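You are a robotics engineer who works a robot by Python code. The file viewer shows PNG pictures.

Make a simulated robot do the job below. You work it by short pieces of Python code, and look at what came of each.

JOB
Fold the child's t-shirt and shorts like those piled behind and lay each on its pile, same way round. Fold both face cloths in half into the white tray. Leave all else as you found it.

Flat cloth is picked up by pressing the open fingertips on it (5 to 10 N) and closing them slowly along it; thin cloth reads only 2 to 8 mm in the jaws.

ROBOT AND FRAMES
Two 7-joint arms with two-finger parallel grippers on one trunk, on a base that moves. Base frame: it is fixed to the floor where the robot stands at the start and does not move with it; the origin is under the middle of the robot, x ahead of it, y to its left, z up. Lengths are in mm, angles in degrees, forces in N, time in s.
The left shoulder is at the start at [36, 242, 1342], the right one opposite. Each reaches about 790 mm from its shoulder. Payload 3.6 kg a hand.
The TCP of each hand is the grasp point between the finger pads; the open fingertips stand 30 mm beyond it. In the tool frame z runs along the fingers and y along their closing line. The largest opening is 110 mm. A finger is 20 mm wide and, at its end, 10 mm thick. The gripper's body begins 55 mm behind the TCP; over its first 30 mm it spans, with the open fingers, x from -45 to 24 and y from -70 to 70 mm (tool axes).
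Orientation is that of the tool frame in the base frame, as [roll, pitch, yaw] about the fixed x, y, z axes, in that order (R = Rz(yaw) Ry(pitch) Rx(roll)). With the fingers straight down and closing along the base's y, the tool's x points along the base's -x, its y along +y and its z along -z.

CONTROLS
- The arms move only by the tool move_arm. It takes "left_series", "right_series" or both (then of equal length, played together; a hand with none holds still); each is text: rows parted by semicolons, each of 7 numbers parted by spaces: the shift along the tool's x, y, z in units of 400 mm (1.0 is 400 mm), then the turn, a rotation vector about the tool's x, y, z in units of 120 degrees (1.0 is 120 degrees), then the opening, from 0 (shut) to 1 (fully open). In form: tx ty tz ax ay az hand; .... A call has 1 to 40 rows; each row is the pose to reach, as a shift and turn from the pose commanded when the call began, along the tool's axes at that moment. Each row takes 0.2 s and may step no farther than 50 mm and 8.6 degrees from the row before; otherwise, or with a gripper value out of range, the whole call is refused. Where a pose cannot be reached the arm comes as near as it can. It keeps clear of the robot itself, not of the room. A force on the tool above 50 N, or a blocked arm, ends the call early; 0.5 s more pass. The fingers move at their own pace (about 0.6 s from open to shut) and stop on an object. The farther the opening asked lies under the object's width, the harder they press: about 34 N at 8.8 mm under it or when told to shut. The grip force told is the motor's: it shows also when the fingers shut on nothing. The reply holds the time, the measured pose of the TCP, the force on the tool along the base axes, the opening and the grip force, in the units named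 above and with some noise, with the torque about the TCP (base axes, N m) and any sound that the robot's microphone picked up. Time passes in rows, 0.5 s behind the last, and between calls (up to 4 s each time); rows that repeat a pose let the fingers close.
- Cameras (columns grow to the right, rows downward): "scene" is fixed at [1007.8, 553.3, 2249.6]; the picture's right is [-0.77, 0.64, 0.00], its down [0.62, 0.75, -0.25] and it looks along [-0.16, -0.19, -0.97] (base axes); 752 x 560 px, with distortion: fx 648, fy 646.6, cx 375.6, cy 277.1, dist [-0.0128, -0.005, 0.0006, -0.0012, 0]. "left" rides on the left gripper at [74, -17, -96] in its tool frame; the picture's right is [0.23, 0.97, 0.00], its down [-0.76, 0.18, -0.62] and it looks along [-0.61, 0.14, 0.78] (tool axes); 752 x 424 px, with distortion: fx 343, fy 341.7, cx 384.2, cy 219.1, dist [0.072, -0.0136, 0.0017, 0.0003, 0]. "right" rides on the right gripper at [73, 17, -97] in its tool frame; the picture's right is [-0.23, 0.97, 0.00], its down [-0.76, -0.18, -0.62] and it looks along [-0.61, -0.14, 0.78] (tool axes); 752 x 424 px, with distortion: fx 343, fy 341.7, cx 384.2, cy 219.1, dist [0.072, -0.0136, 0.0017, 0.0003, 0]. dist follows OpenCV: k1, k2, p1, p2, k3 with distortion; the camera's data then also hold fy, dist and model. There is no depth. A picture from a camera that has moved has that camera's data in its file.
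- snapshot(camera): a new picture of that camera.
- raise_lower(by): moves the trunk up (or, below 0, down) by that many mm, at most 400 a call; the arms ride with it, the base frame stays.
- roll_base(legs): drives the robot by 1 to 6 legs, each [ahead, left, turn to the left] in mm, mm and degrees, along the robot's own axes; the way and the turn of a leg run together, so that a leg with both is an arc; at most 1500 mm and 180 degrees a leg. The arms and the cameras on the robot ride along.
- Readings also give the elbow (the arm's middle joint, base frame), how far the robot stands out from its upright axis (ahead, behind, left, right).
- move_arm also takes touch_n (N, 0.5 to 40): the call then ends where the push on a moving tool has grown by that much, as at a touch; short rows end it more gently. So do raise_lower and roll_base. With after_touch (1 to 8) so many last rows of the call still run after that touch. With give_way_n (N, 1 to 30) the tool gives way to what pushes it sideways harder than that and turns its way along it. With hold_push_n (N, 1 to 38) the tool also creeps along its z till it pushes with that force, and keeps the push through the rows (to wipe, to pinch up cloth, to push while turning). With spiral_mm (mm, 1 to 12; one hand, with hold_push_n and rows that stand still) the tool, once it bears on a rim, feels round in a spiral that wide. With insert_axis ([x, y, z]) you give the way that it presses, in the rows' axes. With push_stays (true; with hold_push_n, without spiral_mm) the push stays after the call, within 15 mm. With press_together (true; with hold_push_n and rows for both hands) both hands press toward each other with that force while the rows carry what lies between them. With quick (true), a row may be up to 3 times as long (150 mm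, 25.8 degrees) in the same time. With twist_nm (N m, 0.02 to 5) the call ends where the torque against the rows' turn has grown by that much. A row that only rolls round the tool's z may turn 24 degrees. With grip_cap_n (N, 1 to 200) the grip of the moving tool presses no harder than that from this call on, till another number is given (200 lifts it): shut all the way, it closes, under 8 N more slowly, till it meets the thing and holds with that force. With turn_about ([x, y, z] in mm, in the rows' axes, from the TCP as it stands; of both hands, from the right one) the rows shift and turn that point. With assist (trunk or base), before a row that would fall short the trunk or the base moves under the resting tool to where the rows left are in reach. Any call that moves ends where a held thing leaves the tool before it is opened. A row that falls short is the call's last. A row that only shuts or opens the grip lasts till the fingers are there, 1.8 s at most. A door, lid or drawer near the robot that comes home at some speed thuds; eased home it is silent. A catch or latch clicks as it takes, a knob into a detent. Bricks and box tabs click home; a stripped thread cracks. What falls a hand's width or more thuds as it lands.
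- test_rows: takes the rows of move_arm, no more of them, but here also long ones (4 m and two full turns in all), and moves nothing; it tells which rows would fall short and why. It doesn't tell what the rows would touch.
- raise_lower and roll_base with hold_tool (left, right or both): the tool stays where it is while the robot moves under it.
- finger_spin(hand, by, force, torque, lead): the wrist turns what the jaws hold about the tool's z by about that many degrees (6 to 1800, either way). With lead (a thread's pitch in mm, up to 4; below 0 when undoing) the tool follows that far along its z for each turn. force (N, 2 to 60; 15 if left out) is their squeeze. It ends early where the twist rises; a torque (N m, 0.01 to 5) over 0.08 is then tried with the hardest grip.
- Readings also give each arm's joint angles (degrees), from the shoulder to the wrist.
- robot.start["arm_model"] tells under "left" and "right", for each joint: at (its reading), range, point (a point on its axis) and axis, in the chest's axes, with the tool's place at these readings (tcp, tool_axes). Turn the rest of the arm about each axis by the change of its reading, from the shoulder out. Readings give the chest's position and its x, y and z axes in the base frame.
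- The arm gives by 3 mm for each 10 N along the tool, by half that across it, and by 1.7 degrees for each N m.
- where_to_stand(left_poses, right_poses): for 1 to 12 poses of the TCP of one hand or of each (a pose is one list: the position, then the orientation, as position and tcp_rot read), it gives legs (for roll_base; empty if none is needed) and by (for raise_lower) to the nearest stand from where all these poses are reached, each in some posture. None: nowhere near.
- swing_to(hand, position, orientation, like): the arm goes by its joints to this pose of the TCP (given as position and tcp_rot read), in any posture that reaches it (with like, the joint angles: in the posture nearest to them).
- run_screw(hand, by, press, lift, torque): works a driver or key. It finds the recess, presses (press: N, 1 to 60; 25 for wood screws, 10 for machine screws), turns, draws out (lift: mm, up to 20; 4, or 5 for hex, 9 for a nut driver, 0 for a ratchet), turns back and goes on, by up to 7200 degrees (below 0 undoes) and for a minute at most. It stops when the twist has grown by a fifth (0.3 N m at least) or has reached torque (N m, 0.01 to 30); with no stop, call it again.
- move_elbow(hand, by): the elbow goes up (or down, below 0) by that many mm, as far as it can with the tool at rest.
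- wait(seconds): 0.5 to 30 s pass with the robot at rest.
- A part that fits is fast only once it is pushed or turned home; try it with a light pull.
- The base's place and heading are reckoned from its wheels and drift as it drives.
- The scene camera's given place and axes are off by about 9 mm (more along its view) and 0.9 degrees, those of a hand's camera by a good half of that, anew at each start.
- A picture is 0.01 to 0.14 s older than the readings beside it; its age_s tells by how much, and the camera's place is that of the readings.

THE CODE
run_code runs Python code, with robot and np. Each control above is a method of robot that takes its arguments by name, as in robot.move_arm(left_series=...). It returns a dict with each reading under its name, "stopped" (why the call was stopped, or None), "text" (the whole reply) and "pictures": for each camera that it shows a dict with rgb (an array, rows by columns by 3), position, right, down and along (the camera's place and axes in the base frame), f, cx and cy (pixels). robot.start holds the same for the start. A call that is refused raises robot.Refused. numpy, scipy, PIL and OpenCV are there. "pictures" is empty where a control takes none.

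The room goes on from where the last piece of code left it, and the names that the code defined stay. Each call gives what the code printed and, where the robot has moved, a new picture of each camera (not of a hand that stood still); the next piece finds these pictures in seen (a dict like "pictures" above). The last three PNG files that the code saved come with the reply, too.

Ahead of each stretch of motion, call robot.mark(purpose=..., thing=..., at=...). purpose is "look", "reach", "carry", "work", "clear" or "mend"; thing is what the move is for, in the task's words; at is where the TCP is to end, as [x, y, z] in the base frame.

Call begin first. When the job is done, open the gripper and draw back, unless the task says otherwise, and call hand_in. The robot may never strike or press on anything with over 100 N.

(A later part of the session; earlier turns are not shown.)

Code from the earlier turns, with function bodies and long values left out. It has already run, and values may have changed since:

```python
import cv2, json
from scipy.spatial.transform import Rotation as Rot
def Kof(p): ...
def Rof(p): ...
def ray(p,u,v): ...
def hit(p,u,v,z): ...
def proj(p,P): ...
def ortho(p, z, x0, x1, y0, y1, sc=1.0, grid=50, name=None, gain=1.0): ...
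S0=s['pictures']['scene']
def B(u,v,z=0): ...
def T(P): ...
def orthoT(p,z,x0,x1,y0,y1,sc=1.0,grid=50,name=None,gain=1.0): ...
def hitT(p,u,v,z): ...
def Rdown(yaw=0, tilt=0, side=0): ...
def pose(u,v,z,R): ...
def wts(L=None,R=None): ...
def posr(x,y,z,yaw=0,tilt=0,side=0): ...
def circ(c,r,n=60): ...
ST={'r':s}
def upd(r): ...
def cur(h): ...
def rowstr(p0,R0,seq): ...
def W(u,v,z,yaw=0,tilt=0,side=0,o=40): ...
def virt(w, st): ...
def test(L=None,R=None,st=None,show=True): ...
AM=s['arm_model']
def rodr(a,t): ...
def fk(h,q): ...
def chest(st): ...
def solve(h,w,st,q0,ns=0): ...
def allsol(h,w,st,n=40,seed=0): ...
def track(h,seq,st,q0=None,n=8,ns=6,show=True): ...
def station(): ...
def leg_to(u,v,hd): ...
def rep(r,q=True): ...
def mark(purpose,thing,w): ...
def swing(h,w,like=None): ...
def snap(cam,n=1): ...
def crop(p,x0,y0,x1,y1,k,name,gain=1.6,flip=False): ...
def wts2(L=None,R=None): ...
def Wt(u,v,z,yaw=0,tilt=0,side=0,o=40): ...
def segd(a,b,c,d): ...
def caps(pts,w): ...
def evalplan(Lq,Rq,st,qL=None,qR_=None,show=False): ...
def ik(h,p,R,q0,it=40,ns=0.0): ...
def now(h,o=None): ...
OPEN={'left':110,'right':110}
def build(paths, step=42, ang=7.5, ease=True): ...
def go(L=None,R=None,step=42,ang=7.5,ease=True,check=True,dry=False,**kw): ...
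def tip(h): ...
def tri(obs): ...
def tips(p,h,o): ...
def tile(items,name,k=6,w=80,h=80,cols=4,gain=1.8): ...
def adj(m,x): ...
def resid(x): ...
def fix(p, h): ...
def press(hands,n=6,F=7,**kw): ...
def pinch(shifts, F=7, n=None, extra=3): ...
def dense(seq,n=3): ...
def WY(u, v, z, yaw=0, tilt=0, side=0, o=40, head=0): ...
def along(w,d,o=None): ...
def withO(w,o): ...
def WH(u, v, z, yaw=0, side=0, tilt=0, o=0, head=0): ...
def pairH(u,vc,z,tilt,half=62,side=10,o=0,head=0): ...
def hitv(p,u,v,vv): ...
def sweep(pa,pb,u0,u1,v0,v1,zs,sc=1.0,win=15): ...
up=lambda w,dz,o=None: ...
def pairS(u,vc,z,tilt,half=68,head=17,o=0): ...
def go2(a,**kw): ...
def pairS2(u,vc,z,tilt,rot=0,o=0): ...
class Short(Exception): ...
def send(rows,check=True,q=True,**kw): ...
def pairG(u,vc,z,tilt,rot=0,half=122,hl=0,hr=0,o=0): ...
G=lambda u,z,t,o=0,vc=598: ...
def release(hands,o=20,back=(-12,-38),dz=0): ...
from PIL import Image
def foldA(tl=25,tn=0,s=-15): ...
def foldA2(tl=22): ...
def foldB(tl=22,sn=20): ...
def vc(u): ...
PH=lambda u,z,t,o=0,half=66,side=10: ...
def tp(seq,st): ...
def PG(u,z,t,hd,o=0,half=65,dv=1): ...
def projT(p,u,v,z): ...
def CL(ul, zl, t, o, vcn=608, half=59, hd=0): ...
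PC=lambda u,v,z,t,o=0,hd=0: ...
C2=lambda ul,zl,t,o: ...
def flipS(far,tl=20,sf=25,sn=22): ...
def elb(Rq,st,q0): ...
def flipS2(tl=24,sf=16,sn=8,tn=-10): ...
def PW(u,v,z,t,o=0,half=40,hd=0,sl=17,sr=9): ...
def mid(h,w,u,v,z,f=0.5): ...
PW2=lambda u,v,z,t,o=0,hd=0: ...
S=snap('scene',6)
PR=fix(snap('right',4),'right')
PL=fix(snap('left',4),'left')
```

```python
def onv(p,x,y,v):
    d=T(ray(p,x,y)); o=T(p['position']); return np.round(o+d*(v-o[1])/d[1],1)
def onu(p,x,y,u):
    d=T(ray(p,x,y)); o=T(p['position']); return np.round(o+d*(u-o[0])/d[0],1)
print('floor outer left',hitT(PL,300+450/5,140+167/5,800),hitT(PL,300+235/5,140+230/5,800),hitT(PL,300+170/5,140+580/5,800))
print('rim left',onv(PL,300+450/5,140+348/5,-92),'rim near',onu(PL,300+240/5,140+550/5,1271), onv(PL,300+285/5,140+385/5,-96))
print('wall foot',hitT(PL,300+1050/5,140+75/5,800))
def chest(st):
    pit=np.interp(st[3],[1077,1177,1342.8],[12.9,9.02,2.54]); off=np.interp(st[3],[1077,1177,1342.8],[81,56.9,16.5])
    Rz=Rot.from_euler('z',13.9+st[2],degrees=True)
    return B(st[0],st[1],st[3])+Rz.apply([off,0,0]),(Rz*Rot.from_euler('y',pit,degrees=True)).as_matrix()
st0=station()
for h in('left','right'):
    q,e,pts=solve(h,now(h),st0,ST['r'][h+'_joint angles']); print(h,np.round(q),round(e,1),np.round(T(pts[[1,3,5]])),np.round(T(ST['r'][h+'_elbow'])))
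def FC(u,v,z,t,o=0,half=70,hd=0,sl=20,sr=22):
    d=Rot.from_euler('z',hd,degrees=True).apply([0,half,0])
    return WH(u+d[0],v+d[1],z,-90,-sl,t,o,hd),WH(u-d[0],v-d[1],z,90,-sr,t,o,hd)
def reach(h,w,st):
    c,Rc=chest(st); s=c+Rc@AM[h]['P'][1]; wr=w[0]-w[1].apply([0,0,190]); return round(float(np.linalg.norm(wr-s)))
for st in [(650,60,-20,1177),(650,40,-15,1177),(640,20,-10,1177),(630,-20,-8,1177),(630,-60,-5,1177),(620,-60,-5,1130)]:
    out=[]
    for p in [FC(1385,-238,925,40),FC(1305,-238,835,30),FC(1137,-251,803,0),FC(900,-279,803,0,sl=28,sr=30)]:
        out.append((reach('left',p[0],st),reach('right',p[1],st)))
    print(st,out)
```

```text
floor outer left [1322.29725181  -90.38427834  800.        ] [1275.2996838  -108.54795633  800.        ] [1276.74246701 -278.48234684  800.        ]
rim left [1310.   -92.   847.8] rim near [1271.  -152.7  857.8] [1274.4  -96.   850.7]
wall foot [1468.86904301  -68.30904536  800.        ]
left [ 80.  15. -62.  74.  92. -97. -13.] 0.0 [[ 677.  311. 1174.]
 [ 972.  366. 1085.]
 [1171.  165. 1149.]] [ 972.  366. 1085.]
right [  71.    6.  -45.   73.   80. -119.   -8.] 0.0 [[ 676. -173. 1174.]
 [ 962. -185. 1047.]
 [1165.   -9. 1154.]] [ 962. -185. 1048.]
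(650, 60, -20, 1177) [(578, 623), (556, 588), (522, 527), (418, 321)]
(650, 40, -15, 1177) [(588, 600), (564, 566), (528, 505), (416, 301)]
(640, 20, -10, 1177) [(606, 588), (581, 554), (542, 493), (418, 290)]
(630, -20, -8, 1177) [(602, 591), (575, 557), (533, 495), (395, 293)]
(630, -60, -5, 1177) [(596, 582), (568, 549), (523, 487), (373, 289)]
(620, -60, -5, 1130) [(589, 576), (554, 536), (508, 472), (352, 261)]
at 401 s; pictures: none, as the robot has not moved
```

```python
qL0=np.array(ST['r']['left_joint angles']); qR0=np.array(ST['r']['right_joint angles'])
def carried(w,sa,sb):
    Rz=Rot.from_euler('z',sb[2]-sa[2],degrees=True)
    return (Rz.apply(w[0]-B(sa[0],sa[1],0))+B(sb[0],sb[1],sb[3]-sa[3]),Rz*w[1],w[2])
def ev2(seq,st,qL,qR,show=False):
    Lq=[a for a,b in seq]; Rq=[b for a,b in seq]
    a=track('left',Lq,st,qL,n=4,show=show); b=track('right',Rq,st,qR,n=4,show=show)
    e=evalplan(Lq,Rq,st,qL,qR)
    return e,round(min(T(x[2][3])[1] for x in b)),max(reach('left',w,st) for w in Lq),max(reach('right',w,st) for w in Rq),a[-1][0],b[-1][0]
Y=lambda u,v,z,t,o=0,hd=0:FC(u,v,z,t,o,69,hd,24,27)
K=lambda u,v,z,t,o=0,hd=0:FC(u,v,z,t,o,69,hd,17,20)
for A in [(400,40,-14),(380,40,-14),(400,20,-10),(420,60,-20),(380,0,-8),(440,80,-25),(360,20,-10)]:
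    A=A+(1177,)
    r=ev2([Y(903,-276,880,0,40,3.8),Y(903,-276,806,0,40,3.8),Y(903,-276,900,0,0,3.8),Y(960,-250,990,25)],A,qL0,qR0)
    print('A',A,r[:4],np.round(r[4]),np.round(r[5]))
qa,qb=r[4],r[5]
for Bs in [(635,30,-14),(640,30,-12),(640,10,-10),(640,50,-15),(645,40,-13),(635,-10,-8)]:
    Bs=Bs+(1177,)
    r=ev2([Y(1250,-240,990,35),Y(1370,-240,960,55),Y(1385,-240,910,55),Y(1355,-240,875,45),Y(1320,-240,835,35),Y(1290,-240,900,30,36)],Bs,qa,qb)
    r2=ev2([K(1170,-250,890,10,40),K(1137,-251,805,0,40),K(1137,-251,900,0),K(1250,-240,990,35),K(1370,-240,970,55),K(1385,-240,920,55),K(1320,-240,845,35)],Bs,r[4],r[5])
    print('B',Bs,r[:4],r2[:4])
```

```text
A (400, 40, -14, 1177) ((0, 24, 209, 21), -409, 545, 516) [ 86.   6. -73.  83.  81. -92.  19.] [  94.   30.  -84.   91.   90. -120.    0.]
A (380, 40, -14, 1177) ((0, 24, 206, 19), -395, 559, 535) [ 86.   6. -72.  78.  80. -90.  14.] [  92.   27.  -81.   85.   87. -119.   -4.]
A (400, 20, -10, 1177) ((0, 24, 201, 18), -428, 548, 499) [ 86.   4. -74.  82.  81. -91.  16.] [  97.   34.  -88.   96.   94. -121.    7.]
A (420, 60, -20, 1177) ((0, 24, 225, 27), -394, 522, 524) [ 86.  12. -73.  91.  81. -97.  28.] [  93.   25.  -82.   89.   88. -118.   -4.]
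A (380, 0, -8, 1177) ((0, 24, 200, 17), -430, 557, 509) [ 86.   4. -72.  79.  82. -89.  10.] [  97.   32.  -88.   93.   94. -121.    7.]
A (440, 80, -25, 1177) ((0, 25, 234, 29), -380, 505, 528) [  86.   15.  -74.   96.   81. -100.   36.] [  91.   22.  -80.   88.   86. -117.   -9.]
A (360, 20, -10, 1177) ((0, 24, 193, 14), -402, 576, 536) [ 87.   2. -72.  72.  81. -86.   6.] [  93.   28.  -82.   84.   88. -120.   -2.]
B (635, 30, -14, 1177) ((0, 24, 228, 23), -391, 578, 594) ((0, 30, 219, 18), -407, 583, 581)
B (640, 30, -12, 1177) ((0, 24, 217, 19), -400, 583, 581) ((0, 30, 208, 15), -416, 588, 568)
B (640, 10, -10, 1177) ((0, 24, 219, 20), -414, 580, 573) ((0, 30, 211, 16), -432, 585, 559)
B (640, 50, -15, 1177) ((0, 24, 222, 21), -382, 582, 593) ((0, 30, 212, 16), -396, 588, 582)
B (645, 40, -13, 1177) ((0, 24, 218, 20), -396, 581, 580) ((0, 30, 209, 15), -412, 586, 568)
B (635, -10, -8, 1177) ((0, 24, 218, 19), -423, 582, 571) ((0, 30, 210, 15), -443, 586, 556)
at 401 s; pictures: none, as the robot has not moved
```

```python
def swivel(h,w,st,q0,n=60,d=3.0):
    c,Rc=chest(st); p=Rc.T@(w[0]-c); R=Rc.T@w[1].as_matrix(); lim=AM[h]['lim']
    q0,e=ik(h,p,R,q0,it=200); res=[]
    for sg in(1,-1):
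        q=q0.copy(); prev=None
        for i in range(n):
            pp,RR,pts,axs=fk(h,q); J=np.vstack([np.cross(axs,pp-pts).T,200*axs.T]); nv=np.linalg.svd(J)[2][-1]
            if prev is None: nv=nv*np.sign(nv[2])*sg
            elif nv@prev<0: nv=-nv
            prev=nv; q2=q+nv*d
            if (q2<lim[:,0]+3).any() or (q2>lim[:,1]-3).any(): break
            q,e=ik(h,p,R,q2); P=fk(h,q)[2]@Rc.T+c
            res.append((sg*(i+1),q.copy(),T(P[3])))
    return sorted(res,key=lambda x:x[0])
Bs=(640,40,-14,1177)
for nm,w,st in [('pink',K(1137,-251,805,0,40)[1],Bs),('pink up',K(1200,-245,990,25,40)[1],Bs),('tray',Y(1320,-240,835,35)[1],Bs),('yellow',Y(903,-276,806,0,40,3.8)[1],(400,40,-14,1177))]:
    print(nm)
    for i,q,e in swivel('right',w,st,qR0)[::6]: print('  ',i,np.round(q),np.round(e))
```

```text
pink
   -43 [ 109.   13. -143.   76.  118.  -69.  -26.] [ 941. -339. 1203.]
   -37 [ 104.   18. -131.   76.  111.  -78.  -23.] [ 931. -361. 1179.]
   -31 [  97.   22. -120.   76.  106.  -88.  -20.] [ 921. -378. 1151.]
   -25 [  90.   25. -107.   76.  101.  -97.  -18.] [ 910. -388. 1122.]
   -19 [  83.   26.  -95.   76.   97. -106.  -16.] [ 900. -391. 1091.]
   -13 [  75.   26.  -82.   76.   92. -115.  -16.] [ 890. -387. 1060.]
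   -7 [  68.   25.  -69.   76.   87. -124.  -16.] [ 880. -377. 1030.]
   -1 [  61.   21.  -56.   76.   82. -132.  -17.] [ 871. -360. 1001.]
   6 [  54.   15.  -42.   76.   73. -140.  -20.] [ 863. -331.  971.]
   12 [  49.    9.  -31.   76.   63. -144.  -26.] [ 859. -301.  953.]
   18 [  46.    3.  -21.   76.   52. -144.  -34.] [ 857. -271.  942.]
   24 [  44.   -2.  -13.   76.   40. -141.  -42.] [ 857. -243.  936.]
   30 [  43.   -8.   -6.   76.   28. -137.  -51.] [ 859. -217.  936.]
   36 [  43.  -13.    2.   76.   16. -132.  -60.] [ 862. -192.  939.]
   42 [  44.  -18.    9.   76.    4. -127.  -68.] [ 866. -168.  946.]
pink up
   -48 [ 134.   17. -143.   92.  107.  -60.  -13.] [ 892. -349. 1329.]
   -42 [ 128.   23. -133.   92.  102.  -71.  -10.] [ 890. -378. 1300.]
   -36 [ 121.   28. -121.   92.   99.  -81.   -8.] [ 889. -399. 1268.]
   -30 [ 113.   31. -110.   92.   97.  -92.   -7.] [ 889. -414. 1233.]
   -24 [ 105.   33.  -97.   92.   94. -101.   -6.] [ 889. -421. 1197.]
   -18 [  96.   33.  -85.   92.   92. -111.   -6.] [ 889. -422. 1161.]
   -12 [  87.   32.  -73.   92.   89. -120.   -6.] [ 889. -416. 1125.]
   -6 [  79.   28.  -60.   92.   86. -129.   -6.] [ 890. -402. 1089.]
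   1 [  70.   23.  -46.   92.   82. -140.   -8.] [ 892. -376. 1049.]
   7 [  64.   16.  -35.   92.   76. -147.  -11.] [ 894. -344. 1019.]
   13 [  60.    8.  -25.   92.   67. -151.  -18.] [ 896. -307.  997.]
   19 [  57.    1.  -17.   92.   56. -151.  -27.] [ 898. -273.  986.]
   25 [  55.   -5.  -11.   92.   44. -148.  -37.] [ 900. -242.  981.]
   31 [  55.  -10.   -5.   92.   33. -143.  -47.] [ 902. -214.  981.]
   37 [  54.  -16.    1.   92.   21. -137.  -57.] [ 903. -186.  984.]
tray
   -35 [  97.   -1. -142.   43.   91.  -53.  -13.] [ 963. -263. 1140.]
   -29 [  94.    2. -129.   43.   81.  -59.  -14.] [ 958. -277. 1126.]
   -23 [  89.    5. -116.   43.   72.  -65.  -15.] [ 953. -287. 1110.]
   -17 [  85.    6. -102.   43.   63.  -70.  -18.] [ 947. -292. 1091.]
   -11 [ 80.   7. -88.  42.  54. -74. -21.] [ 941. -292. 1073.]
   -5 [ 75.   6. -75.  42.  44. -77. -25.] [ 935. -288. 1054.]
   2 [ 70.   4. -59.  42.  33. -79. -31.] [ 929. -277. 1035.]
   8 [ 66.   1. -46.  42.  22. -79. -36.] [ 925. -264. 1022.]
   14 [ 63.  -3. -34.  42.  12. -79. -42.] [ 921. -248. 1012.]
   20 [ 61.  -7. -22.  42.   1. -77. -48.] [ 919. -230. 1006.]
   26 [ 60. -11.  -9.  42. -10. -74. -53.] [ 918. -212. 1004.]
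   32 [ 60. -16.   2.  42. -21. -71. -59.] [ 919. -194. 1005.]
   38 [ 60. -20.  14.  42. -32. -67. -64.] [ 920. -177. 1011.]
yellow
   -41 [ 107.   12. -143.   73.  112.  -72.  -26.] [ 704. -334. 1194.]
   -35 [ 102.   17. -132.   73.  106.  -82.  -23.] [ 694. -357. 1171.]
   -29 [  96.   21. -120.   73.  101.  -91.  -21.] [ 683. -373. 1144.]
   -23 [  89.   24. -107.   73.   96. -100.  -20.] [ 672. -382. 1115.]
   -17 [  82.   25.  -94.   73.   91. -109.  -19.] [ 661. -385. 1085.]
   -11 [  74.   25.  -81.   73.   85. -118.  -20.] [ 651. -381. 1054.]
   -5 [  67.   23.  -68.   73.   79. -125.  -21.] [ 641. -371. 1025.]
   2 [  59.   19.  -53.   73.   71. -132.  -24.] [ 631. -350.  993.]
   8 [  53.   14.  -42.   73.   61. -136.  -29.] [ 625. -325.  970.]
   14 [  49.    9.  -31.   73.   51. -137.  -36.] [ 621. -298.  953.]
   20 [  46.    3.  -22.   73.   39. -136.  -44.] [ 619. -271.  943.]
   26 [  45.   -2.  -14.   73.   27. -133.  -53.] [ 619. -244.  938.]
   32 [  44.   -8.   -6.   73.   15. -128.  -61.] [ 620. -218.  937.]
   38 [  44.  -13.    2.   73.    4. -123.  -69.] [ 623. -193.  940.]
   44 [  44.  -19.   10.   73.   -8. -117.  -77.] [ 627. -168.  948.]
at 401 s; pictures: none, as the robot has not moved
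```

```python
def posture(h,w,st,q3):
    r=swivel(h,w,st,ST['r'][h+'_joint angles']); return min(r,key=lambda x:abs(x[1][2]-q3))[1]
for A,Bs in [((400,40,-14,1177),(640,40,-14,1177)),((410,30,-12,1177),(640,25,-12,1177))]:
  for q3 in(-25,-15):
    pre=Y(903,-276,900,0,40,3.8); qr=posture('right',pre[1],A,q3); print('A',A,'q',np.round(qr))
    r=ev2([pre,Y(903,-276,806,0,40,3.8),Y(903,-276,900,0,0,3.8),Y(990,-250,975,25)],A,qL0,qr); print('  ',r[:4],np.round(r[4]),np.round(r[5]))
    c=[carried(w,A,Bs) for w in Y(990,-250,975,25)]
    r=ev2([c,Y(1350,-240,975,52),Y(1385,-240,910,55),Y(1355,-240,875,45),Y(1320,-240,835,35),Y(1290,-240,900,30,36)],Bs,r[4],r[5]); print('  ',r[:4],np.round(r[4]),np.round(r[5]))
    r=ev2([K(1190,-250,900,10,40),K(1137,-251,805,0,40),K(1137,-251,900,0),K(1220,-240,985,25),K(1350,-240,980,52),K(1385,-240,920,55),K(1320,-240,845,35)],Bs,r[4],r[5]); print('  ',r[:4],np.round(r[4]),np.round(r[5]))
```

```text
A (400, 40, -14, 1177) q [  66.   21.  -51.   82.   98. -160.   -3.]
   ((0, 24, 209, 21), -402, 545, 516) [ 85.   5. -72.  76.  78. -87.  11.] [  92.   25.  -83.   82.   85. -114.   -6.]
   ((0, 24, 223, 21), -389, 580, 589) [ 77.   3. -71.  61.  64. -71.  -5.] [ 79.  14. -72.  61.  58. -98. -20.]
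   ((0, 30, 214, 17), -405, 586, 577) [ 77.  -6. -77.  42.  55. -61.  -9.] [ 77.  12. -77.  50.  52. -73. -29.]
A (400, 40, -14, 1177) q [  66.   21.  -51.   82.   98. -160.   -3.]
   ((0, 24, 209, 21), -402, 545, 516) [ 85.   5. -72.  76.  78. -87.  11.] [  92.   25.  -83.   82.   85. -114.   -6.]
   ((0, 24, 223, 21), -389, 580, 589) [ 77.   3. -71.  61.  64. -71.  -5.] [ 79.  14. -72.  61.  58. -98. -20.]
   ((0, 30, 214, 17), -405, 586, 577) [ 77.  -6. -77.  42.  55. -61.  -9.] [ 77.  12. -77.  50.  52. -73. -29.]
A (410, 30, -12, 1177) q [  68.   27.  -58.   88.  107. -160.    5.]
   ((0, 24, 207, 20), -420, 540, 498) [ 85.   5. -73.  78.  79. -88.  12.] [  94.   29.  -87.   88.   88. -115.   -1.]
   ((0, 24, 221, 20), -412, 580, 581) [ 77.   3. -71.  62.  65. -71.  -7.] [  79.   16.  -73.   65.   60. -101.  -16.]
   ((0, 30, 213, 16), -419, 585, 568) [ 77.  -6. -77.  42.  56. -61. -10.] [ 77.  15. -78.  54.  53. -76. -24.]
A (410, 30, -12, 1177) q [  68.   27.  -58.   88.  107. -160.    5.]
   ((0, 24, 207, 20), -420, 540, 498) [ 85.   5. -73.  78.  79. -88.  12.] [  94.   29.  -87.   88.   88. -115.   -1.]
   ((0, 24, 221, 20), -412, 580, 581) [ 77.   3. -71.  62.  65. -71.  -7.] [  79.   16.  -73.   65.   60. -101.  -16.]
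   ((0, 30, 213, 16), -419, 585, 568) [ 77.  -6. -77.  42.  56. -61. -10.] [ 77.  15. -78.  54.  53. -76. -24.]
at 401 s; pictures: none, as the robot has not moved
```

```python
def worst(w,st):
    c,Rc=chest(st); s=T(c+Rc@AM['right']['P'][1]); wr=T(w[0]-w[1].apply([0,0,190])); d=np.linalg.norm(wr-s); a=(313.3**2-289.5**2+d*d)/(2*d)
    r=np.sqrt(max(0,313.3**2-a*a)); e=(wr-s)/d
    return round(float(s[1]+a*e[1]-r*np.sqrt(1-e[1]**2)))
def rr(seq,st): return [(reach('left',p[0],st),reach('right',p[1],st),worst(p[1],st)) for p in seq]
print('wrist check',[np.round(T(solve(h,now(h),st0,ST['r'][h+'_joint angles'])[2][5])-T(now(h)[0]-now(h)[1].apply([0,0,190])),1) for h in('left','right')])
for A in [(390,70,-20),(400,90,-22),(410,110,-25),(390,90,-20),(380,80,-18)]:
    print('A',A,rr([Y(903,-276,900,0,40,3.8),Y(903,-276,806,0,40,3.8),Y(925,-276,925,8,0,3.8)],A+(1177,)))
for Bs in [(640,40,-14),(640,30,-13),(645,40,-14),(645,25,-12)]:
    print('B',Bs,rr([Y(1375,-238,975,52),Y(1388,-238,912,55),Y(1355,-238,870,45),Y(1320,-238,835,35),Y(1290,-238,910,28,36)],Bs+(1177,)))
for C in [(585,54,-14),(590,70,-17),(600,85,-20)]:
    print('C',C,rr([K(1170,-251,890,10,40),K(1137,-251,805,0,40),K(1160,-251,925,8)],C+(1177,)))
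```

```text
wrist check [array([-0.1,  0. , -0. ]), array([-0. ,  0.1, -0. ])]
A (390, 70, -20) [(527, 532, -357), (548, 553, -335), (522, 524, -365)]
A (400, 90, -22) [(527, 533, -345), (548, 555, -322), (522, 525, -353)]
A (410, 110, -25) [(524, 540, -327), (545, 561, -304), (519, 532, -335)]
A (390, 90, -20) [(542, 534, -344), (562, 556, -321), (537, 526, -352)]
A (380, 80, -18) [(550, 534, -350), (570, 555, -327), (544, 526, -358)]
B (640, 40, -14) [(562, 571, -307), (581, 591, -269), (577, 585, -283), (574, 580, -291), (547, 550, -333)]
B (640, 30, -13) [(560, 566, -318), (579, 587, -283), (575, 581, -295), (573, 576, -303), (545, 546, -342)]
B (645, 40, -14) [(558, 566, -314), (577, 586, -280), (573, 580, -292), (571, 576, -299), (543, 545, -338)]
B (645, 25, -12) [(558, 557, -332), (577, 578, -302), (573, 572, -312), (570, 568, -318), (543, 537, -354)]
C (585, 54, -14) [(574, 542, -355), (593, 562, -331), (568, 535, -362)]
C (590, 70, -17) [(568, 551, -337), (587, 572, -310), (563, 544, -344)]
C (600, 85, -20) [(559, 556, -323), (578, 577, -295), (553, 550, -331)]
at 401 s; pictures: none, as the robot has not moved
```

```python
A=(405,105,-24,1177)
pre=Y(905,-264,885,0,40,3.8)
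c=[carried(now(h,OPEN[h]),station(),A) for h in('left','right')]
dR=dense([c[1],pre[1]],6); dL=dense([c[0],pre[0]],6)
print([worst(w,A) for w in dR],[reach('left',w,A) for w in dL],evalplan(dL,dR,A))
test([pre[0]],[pre[1]],A)
mark('reach','yellow face cloth',Y(903,-276,804,0,40,3.8)[0])
r=rep(robot.roll_base(legs=[leg_to(*A[:3])]))
if r['stopped'] is None:
    go([pre[0]],[pre[1]])
PL=fix(snap('left',4),'left'); PR=fix(snap('right',4),'right'); S=snap('scene',4)
a=orthoT(PL,803,720,1100,-450,-70,2,20,None,1.3); b=orthoT(PR,803,720,1100,-450,-70,2,20,None,1.3)
Image.fromarray(np.hstack([a,b])).save('/tmp/o.png')
```

```text
[-327, -327, -326, -325, -324, -323, -322] [516, 515, 515, 516, 517, 519, 521] (0, 25, 251, 29)
every row is in reach
stopped: None | t 403.5 | station [ 412.6   96.9  -24.4 1177.1]
  left [1004.7 -112.6  976.2] zax [ 0.15 -0.38 -0.91] F [0.3, -0.2, -0.4] open 32.6 grip 0.0 q [ 80.  16. -62.  74.  92. -98. -12.] elbow [ 875.  224. 1085.]
  right [ 967.6 -194.1  976.1] zax [ 0.35  0.01 -0.94] F [-0.1, -0.2, 0.6] open 32.9 grip 0.0 q [  72.    5.  -45.   72.   80. -119.   -8.] elbow [ 643. -274. 1049.]
rows 7
stopped: None | t 405.4 | station [ 412.8   96.9  -24.3 1177.1]
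  left [ 899.6 -182.2  912.5] zax [ 0.03 -0.41 -0.91] F [0.4, 0.1, -0.3] open 38.6 grip 0.1 q [ 73.   6. -67.  75.  86. -92.  26.] elbow [ 845.  178. 1046.]
  right [ 908.5 -319.6  911.8] zax [ 0.03 -0.45 -0.89] F [-0.2, 0.2, 0.7] open 39.9 grip 0.0 q [  72.   12.  -58.   67.   78. -135.  -30.] elbow [ 625. -306. 1046.]
  >> left joints allow a turn about the tool's z of [160.0, -120.0]
  >> right joints allow a turn about the tool's z of [250.0, -140.0]
at 405 s; pictures: scene, right, left, o.png
```

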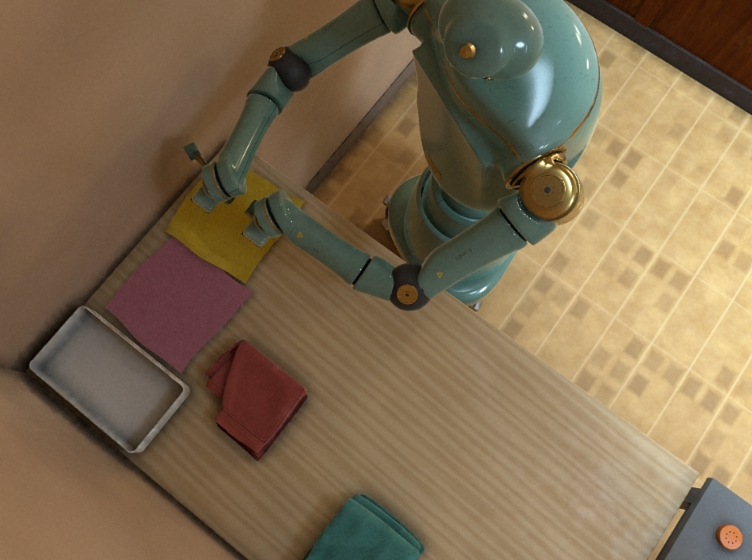

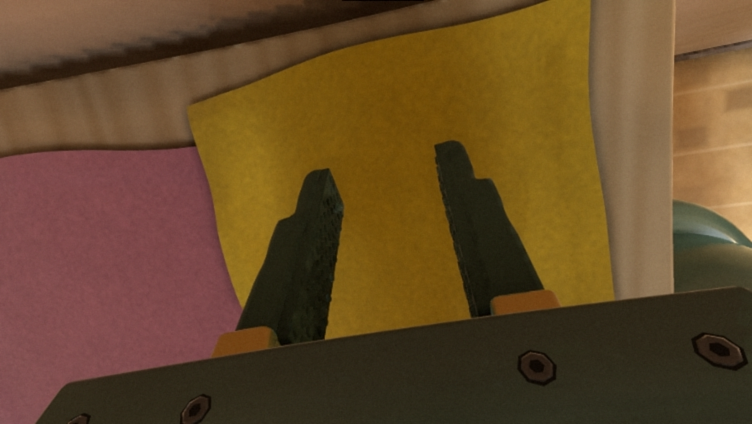

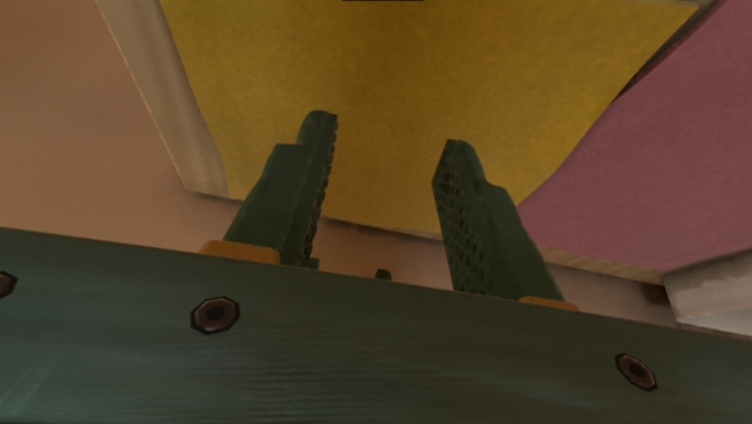

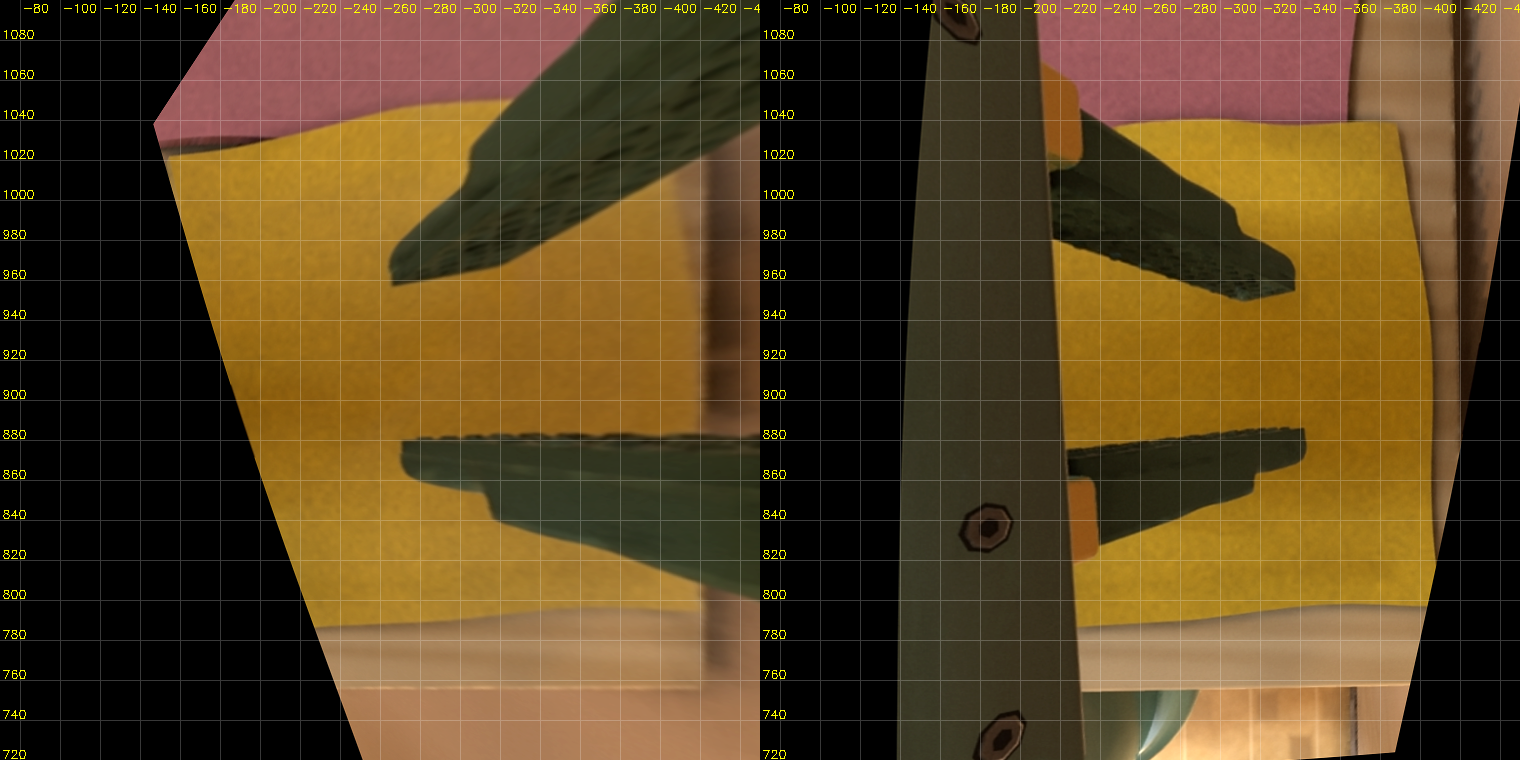

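```python
g=Y(910,-282,812,0,40,3.9)
mark('reach','yellow face cloth',Y(910,-282,805,0,40,3.9)[0])
go([g[0]],[g[1]],step=30)
mark('work','yellow face cloth',Y(910,-282,805,0,0,3.9)[0])
press(['left','right'],4,7)
print(tip('left'),tip('right'))
```

```text
rows 3
stopped: None | t 406.6 | station [ 412.8   96.9  -24.3 1177.2]
  left [ 904.2 -200.9  839.7] zax [ 0.02 -0.4  -0.92] F [0.2, -0.2, -0.3] open 38.6 grip 0.0 q [ 68.  -0. -68.  61.  79. -81.  15.] elbow [ 819.  154. 1022.]
  right [ 913.4 -337.4  839.4] zax [ 0.03 -0.45 -0.89] F [-0.4, 0.1, 0.6] open 39.9 grip 0.1 q [  69.   11.  -62.   56.   65. -115.  -43.] elbow [ 621. -296. 1030.]
  >> left joints allow a turn about the tool's z of [160.0, -120.0]
  >> right joints allow a turn about the tool's z of [260.0, -130.0]
stopped: None | t 407.8 | station [ 412.8   96.9  -24.3 1177.5]
  left [ 904.2 -203.3  836.2] zax [ 0.03 -0.4  -0.91] F [-0.2, 1.9, 6.7] open 38.6 grip 0.1 
  right [ 913.7 -339.9  833.2] zax [ 0.03 -0.46 -0.89] F [0.9, 0.8, 4.9] open 39.8 grip 0.1 
  >> left joints allow a turn about the tool's z of [160.0, -120.0]
  >> right joints allow a turn about the tool's z of [260.0, -130.0]
[ 905.05193927 -215.40557228  808.77238134] [ 914.75196898 -353.5259581   806.51767136]
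at 408 s; pictures: scene, right, left
```

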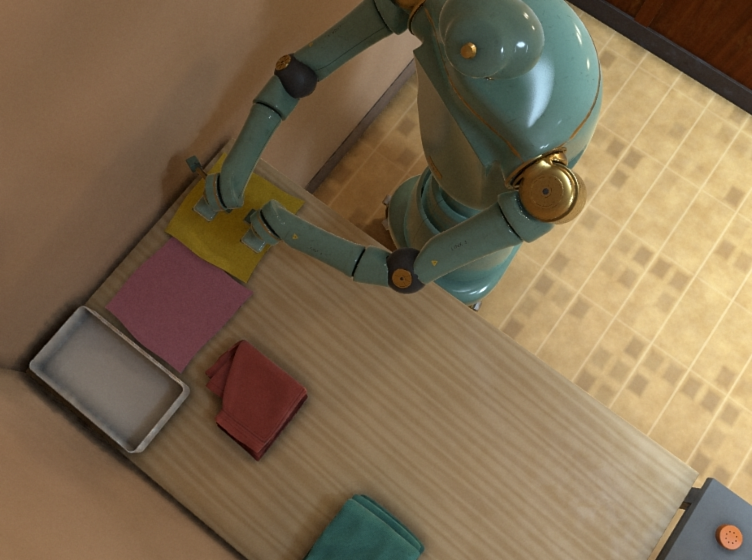

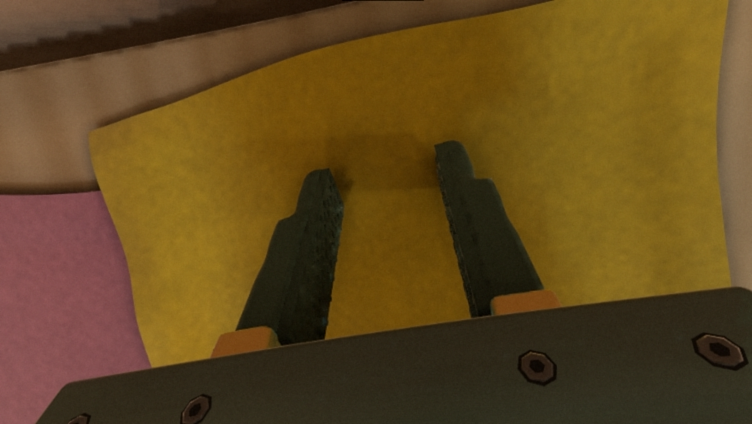

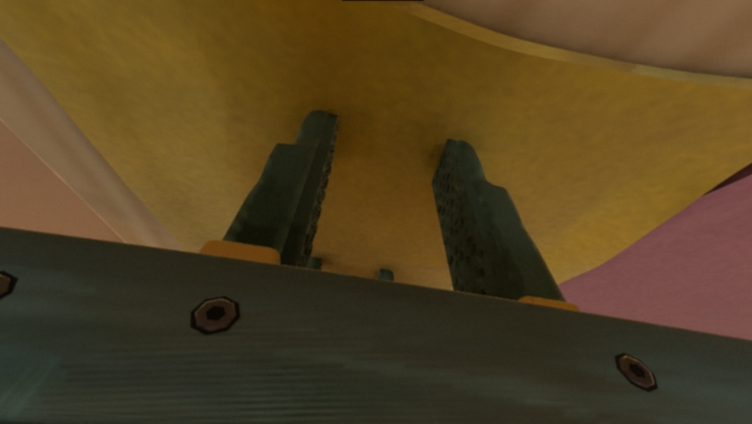

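```python
print([np.round(T(ST['r'][h+'_moment']),3) for h in('left','right')])
pinch({'left':(0,0,0),'right':(0,0,0)},F=7,n=9,extra=2)
print(tip('left'),tip('right'))
S=snap('scene',4); orthoT(S,803,720,1100,-450,-70,2,20,'/tmp/o.png',1.3)
```

```text
[array([-0.002, -0.01 ,  0.01 ]), array([0.046, 0.02 , 0.01 ])]
stopped: None | t 415.1 | station [ 412.8   96.9  -24.3 1177.4]
  left [ 903.9 -205.   836.1] zax [ 0.02 -0.41 -0.91] F [-0.7, 0.2, 7.5] open 4.5 grip 11.8 
  right [ 914.1 -341.4  832.9] zax [ 0.03 -0.46 -0.89] F [0.3, 0.7, 7.2] open 4.2 grip 33.7 
  >> left joints allow a turn about the tool's z of [160.0, -120.0]
  >> right joints allow a turn about the tool's z of [260.0, -130.0]
[ 904.64628695 -217.37324832  808.75806828] [ 915.07745122 -355.14776074  806.26570071]
at 415 s; pictures: scene, right, left, o.png
```

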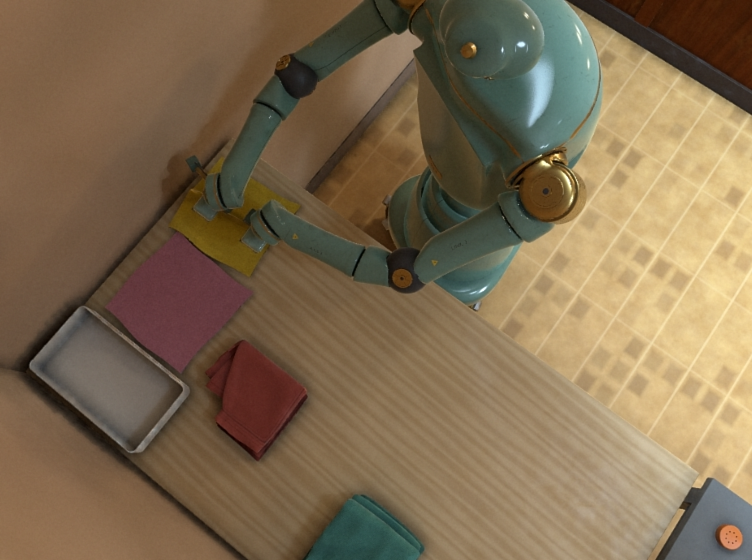

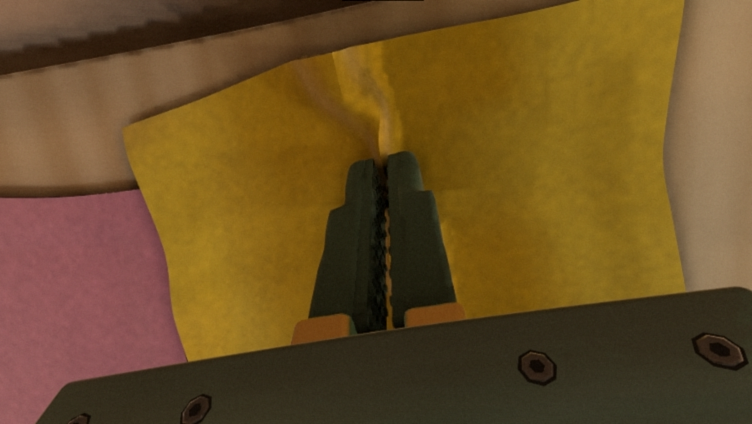

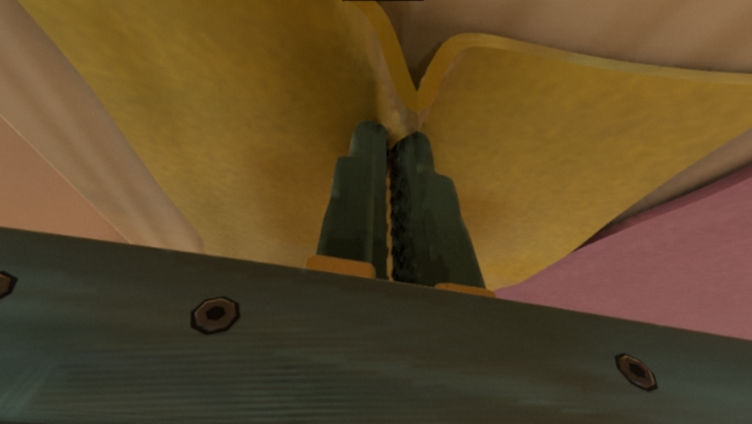

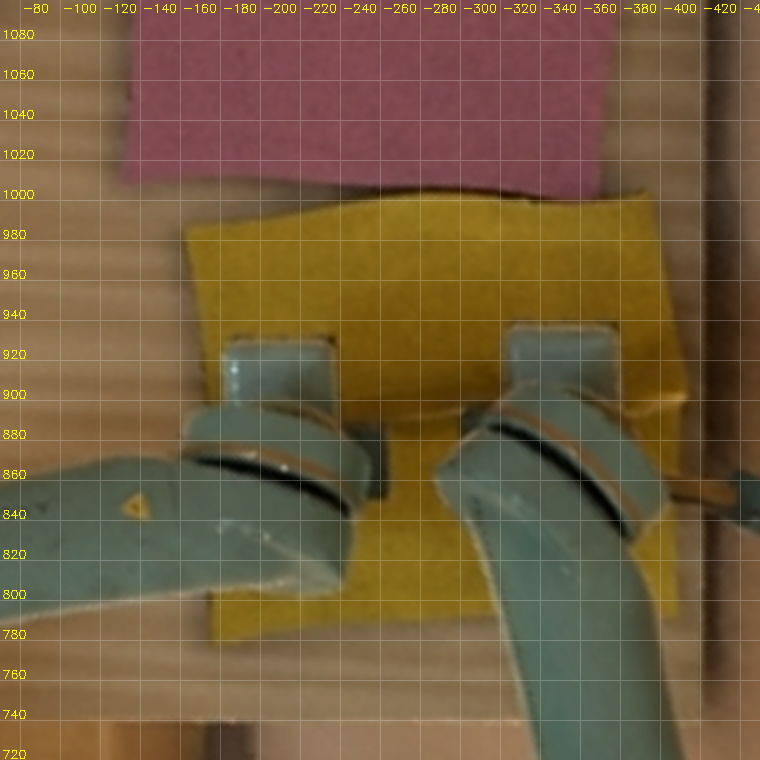

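```python
Y=lambda u,v,z,t,o=0,hd=0:FC(u,v,z,t,o,68.6,hd,24,27)
seq=[Y(910,-285,850,0,0,4),Y(914,-281,912,3,0,3.5),Y(965,-268,962,22,0,1),Y(1025,-256,975,42,0,-2)]
st=station(); print(rr(seq,st))
Bs=(642,30,-13.5,1177)
c=[carried(w,st,Bs) for w in seq[-1]]; print([np.round(T(w[0]+w[1].apply([0,0,30]))) for w in c])
mark('work','yellow face cloth',seq[-1][0])
go([p[0] for p in seq],[p[1] for p in seq],step=26,ang=6)
PL=fix(snap('left',4),'left'); PR=fix(snap('right',4),'right'); S=snap('scene',4)
crop(S,60,110,360,400,4,'/tmp/s.png',1.3)
```

```text
[(535, 550, -328), (519, 532, -344), (502, 516, -352), (495, 519, -341)]
[array([1299., -134.,  975.]), array([1320., -270.,  975.])]
rows 11
stopped: None | t 417.9 | station [ 412.8   96.9  -24.3 1177.3]
  left [1009.6 -175.3  992. ] zax [ 0.6  -0.42 -0.68] F [0.1, -0.1, -0.6] open 4.3 grip 9.5 q [ 80.  10. -73.  80.  55. -86.  16.] elbow [ 865.  191. 1083.]
  right [1005.9 -311.7  991.2] zax [ 0.57 -0.47 -0.67] F [-0.3, 0.1, 0.5] open 3.5 grip 34.0 q [ 74.  13. -58.  72.  45. -97. -27.] elbow [ 628. -311. 1059.]
  >> left joints allow a turn about the tool's z of [160.0, -130.0]
  >> right joints allow a turn about the tool's z of [240.0, -160.0]
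at 421 s; pictures: scene, right, left, s.png
```

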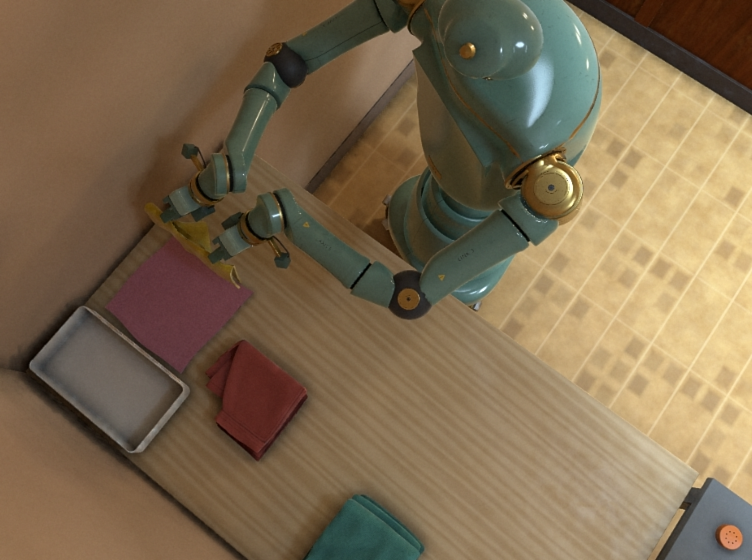

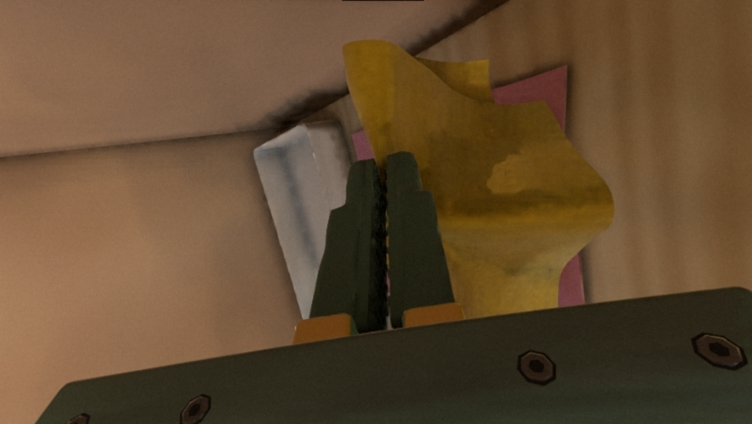

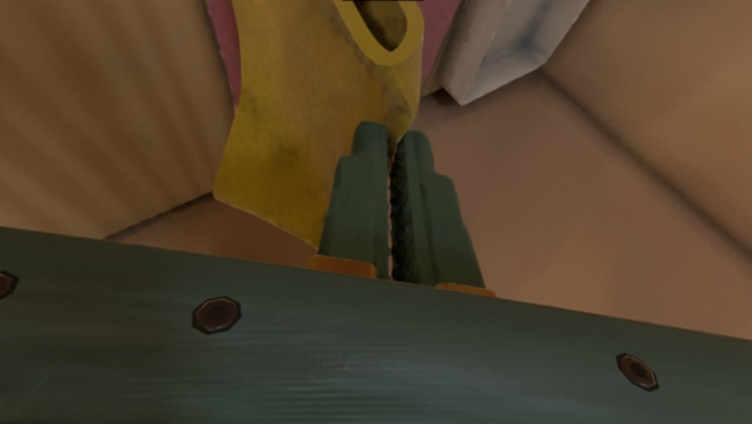

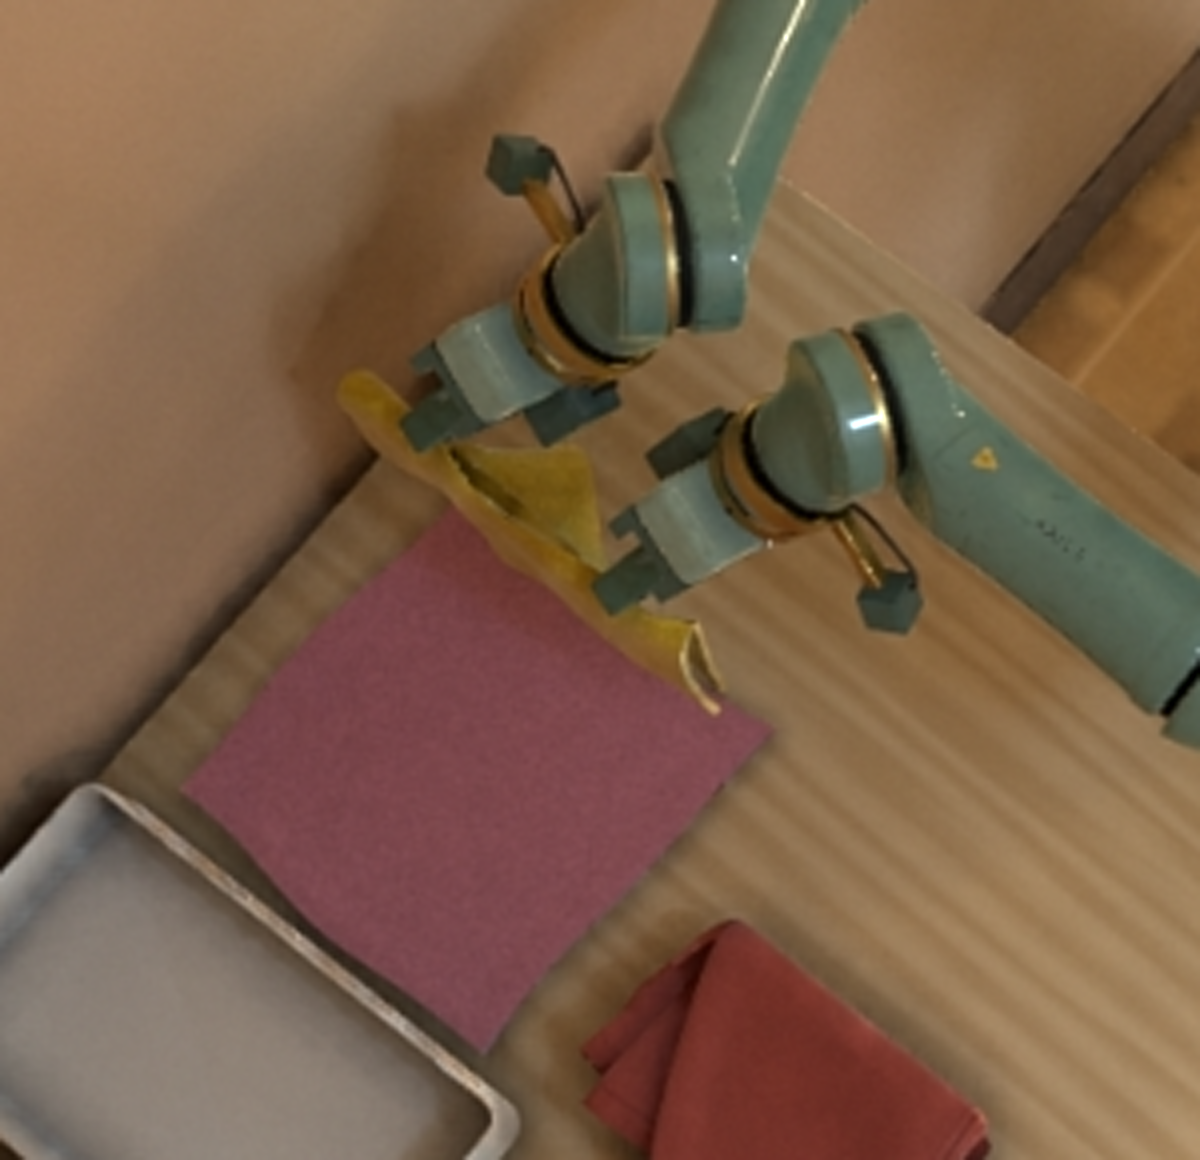

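```python
print('flute',tri([(PR,613,205),(S,60+582/4,110+452/4)]))
# housing outline check
im=cv2.resize(S['f32'][110:400,60:360],None,fx=4,fy=4,interpolation=cv2.INTER_CUBIC); im=np.clip(im*1.3,0,255).astype(np.uint8)
for h in('left','right'):
    p,R=cur(h); off=-B(15,4,0)
    for z in(-55,-85):
        P=np.array([p+off+R.apply([x,y,z]) for x,y in[(-26,-61),(24,-61),(24,61),(-26,61)]]); uv=(proj(S,P)-[60,110])*4+1.5
        cv2.polylines(im,[uv.astype(np.int32)],True,(255,0,0),1)
    uv=(proj(S,np.array([p+off+R.apply([0,0,30])]))-[60,110])*4+1.5; cv2.circle(im,tuple(uv[0].astype(int)),4,(0,255,255),1)
Image.fromarray(im[250:750,300:900]).resize((1200,1000)).save('/tmp/s.png')
qL,qR=[np.array(ST['r'][h+'_joint angles']) for h in('left','right')]
for Bs in [(655,15,-12,1177),(655,28,-13,1177),(655,40,-14,1177)]:
    c=tuple(carried(now(h,0),station(),Bs) for h in('left','right'))
    sw=[c,Y(1275,-235,968,20,0,3),Y(1258,-245,935,13),Y(1290,-245,895,20),Y(1340,-245,874,34),Y(1380,-245,864,45)]
    print(Bs,rr(sw,Bs),ev2(sw,Bs,qL,qR)[:2])
```

```text
flute (array([ 962.5, -288.7,  901.9]), [6.2, 6.2])
(655, 15, -12, 1177) [(496, 521, -365), (525, 528, -366), (542, 537, -361), (554, 552, -345), (568, 569, -325), (585, 588, -291)] ((0, 23, 220, 19), -344)
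(655, 28, -13, 1177) [(496, 521, -357), (528, 532, -357), (545, 541, -351), (557, 556, -335), (571, 572, -313), (588, 592, -276)] ((0, 23, 217, 18), -334)
(655, 40, -14, 1177) [(496, 521, -350), (531, 536, -347), (548, 546, -341), (560, 561, -324), (574, 577, -301), (591, 596, -258)] ((0, 23, 214, 17), -326)
at 421 s; pictures: s.png
```

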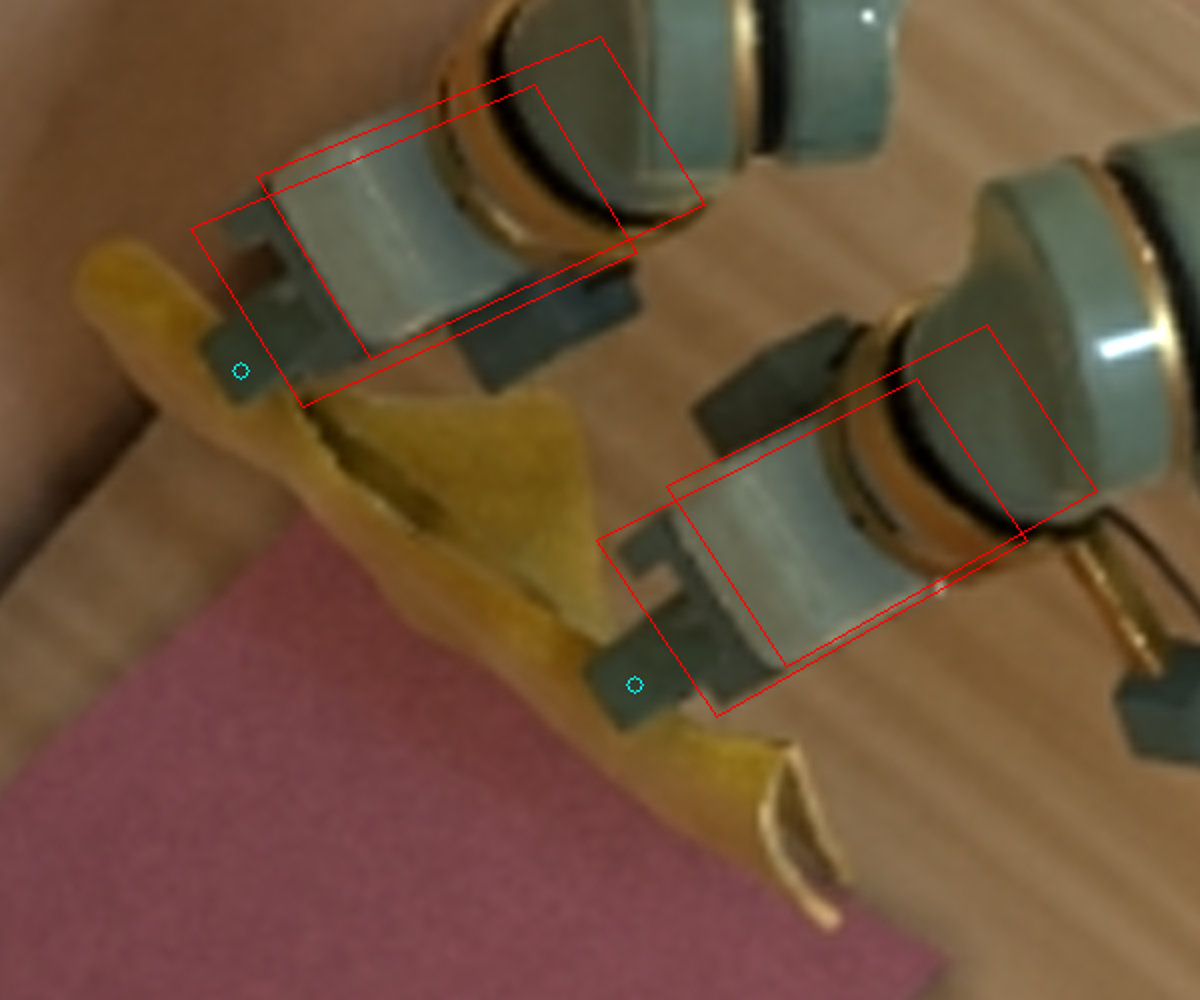

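```python
Bs=(655,24,-12.8,1177)
mark('carry','yellow face cloth',Y(1380,-245,864,45)[0])
r=rep(robot.roll_base(legs=[leg_to(*Bs[:3])]))
PL=fix(snap('left',4),'left'); PR=fix(snap('right',4),'right'); S=snap('scene',4)
a=orthoT(PL,850,1180,1500,-450,-50,2,20,None,1.3); b=orthoT(PR,850,1180,1500,-450,-50,2,20,None,1.3)
Image.fromarray(np.hstack([a,b])).save('/tmp/o.png')
crop(S,0,220,300,500,4,'/tmp/s.png',1.3)
print(tip('left'),tip('right'))
```

```text
stopped: None | t 425.1 | station [ 657.    29.7  -12.4 1177.3]
  left [1292.7 -121.8  991.9] zax [ 0.67 -0.29 -0.68] F [0.4, -0.4, -0.3] open 4.2 grip 10.0 q [ 80.  10. -73.  80.  55. -86.  16.] elbow [1077.  207. 1083.]
  right [1316.  -256.3  991.1] zax [ 0.67 -0.34 -0.66] F [-0.2, 0.2, 0.7] open 3.5 grip 34.0 q [ 74.  14. -58.  73.  45. -97. -27.] elbow [ 944. -334. 1058.]
[1312.85792241 -130.63830031  971.51868484] [1335.92881666 -266.62858937  971.22085334]
at 427 s; pictures: scene, right, left, o.png, s.png
```

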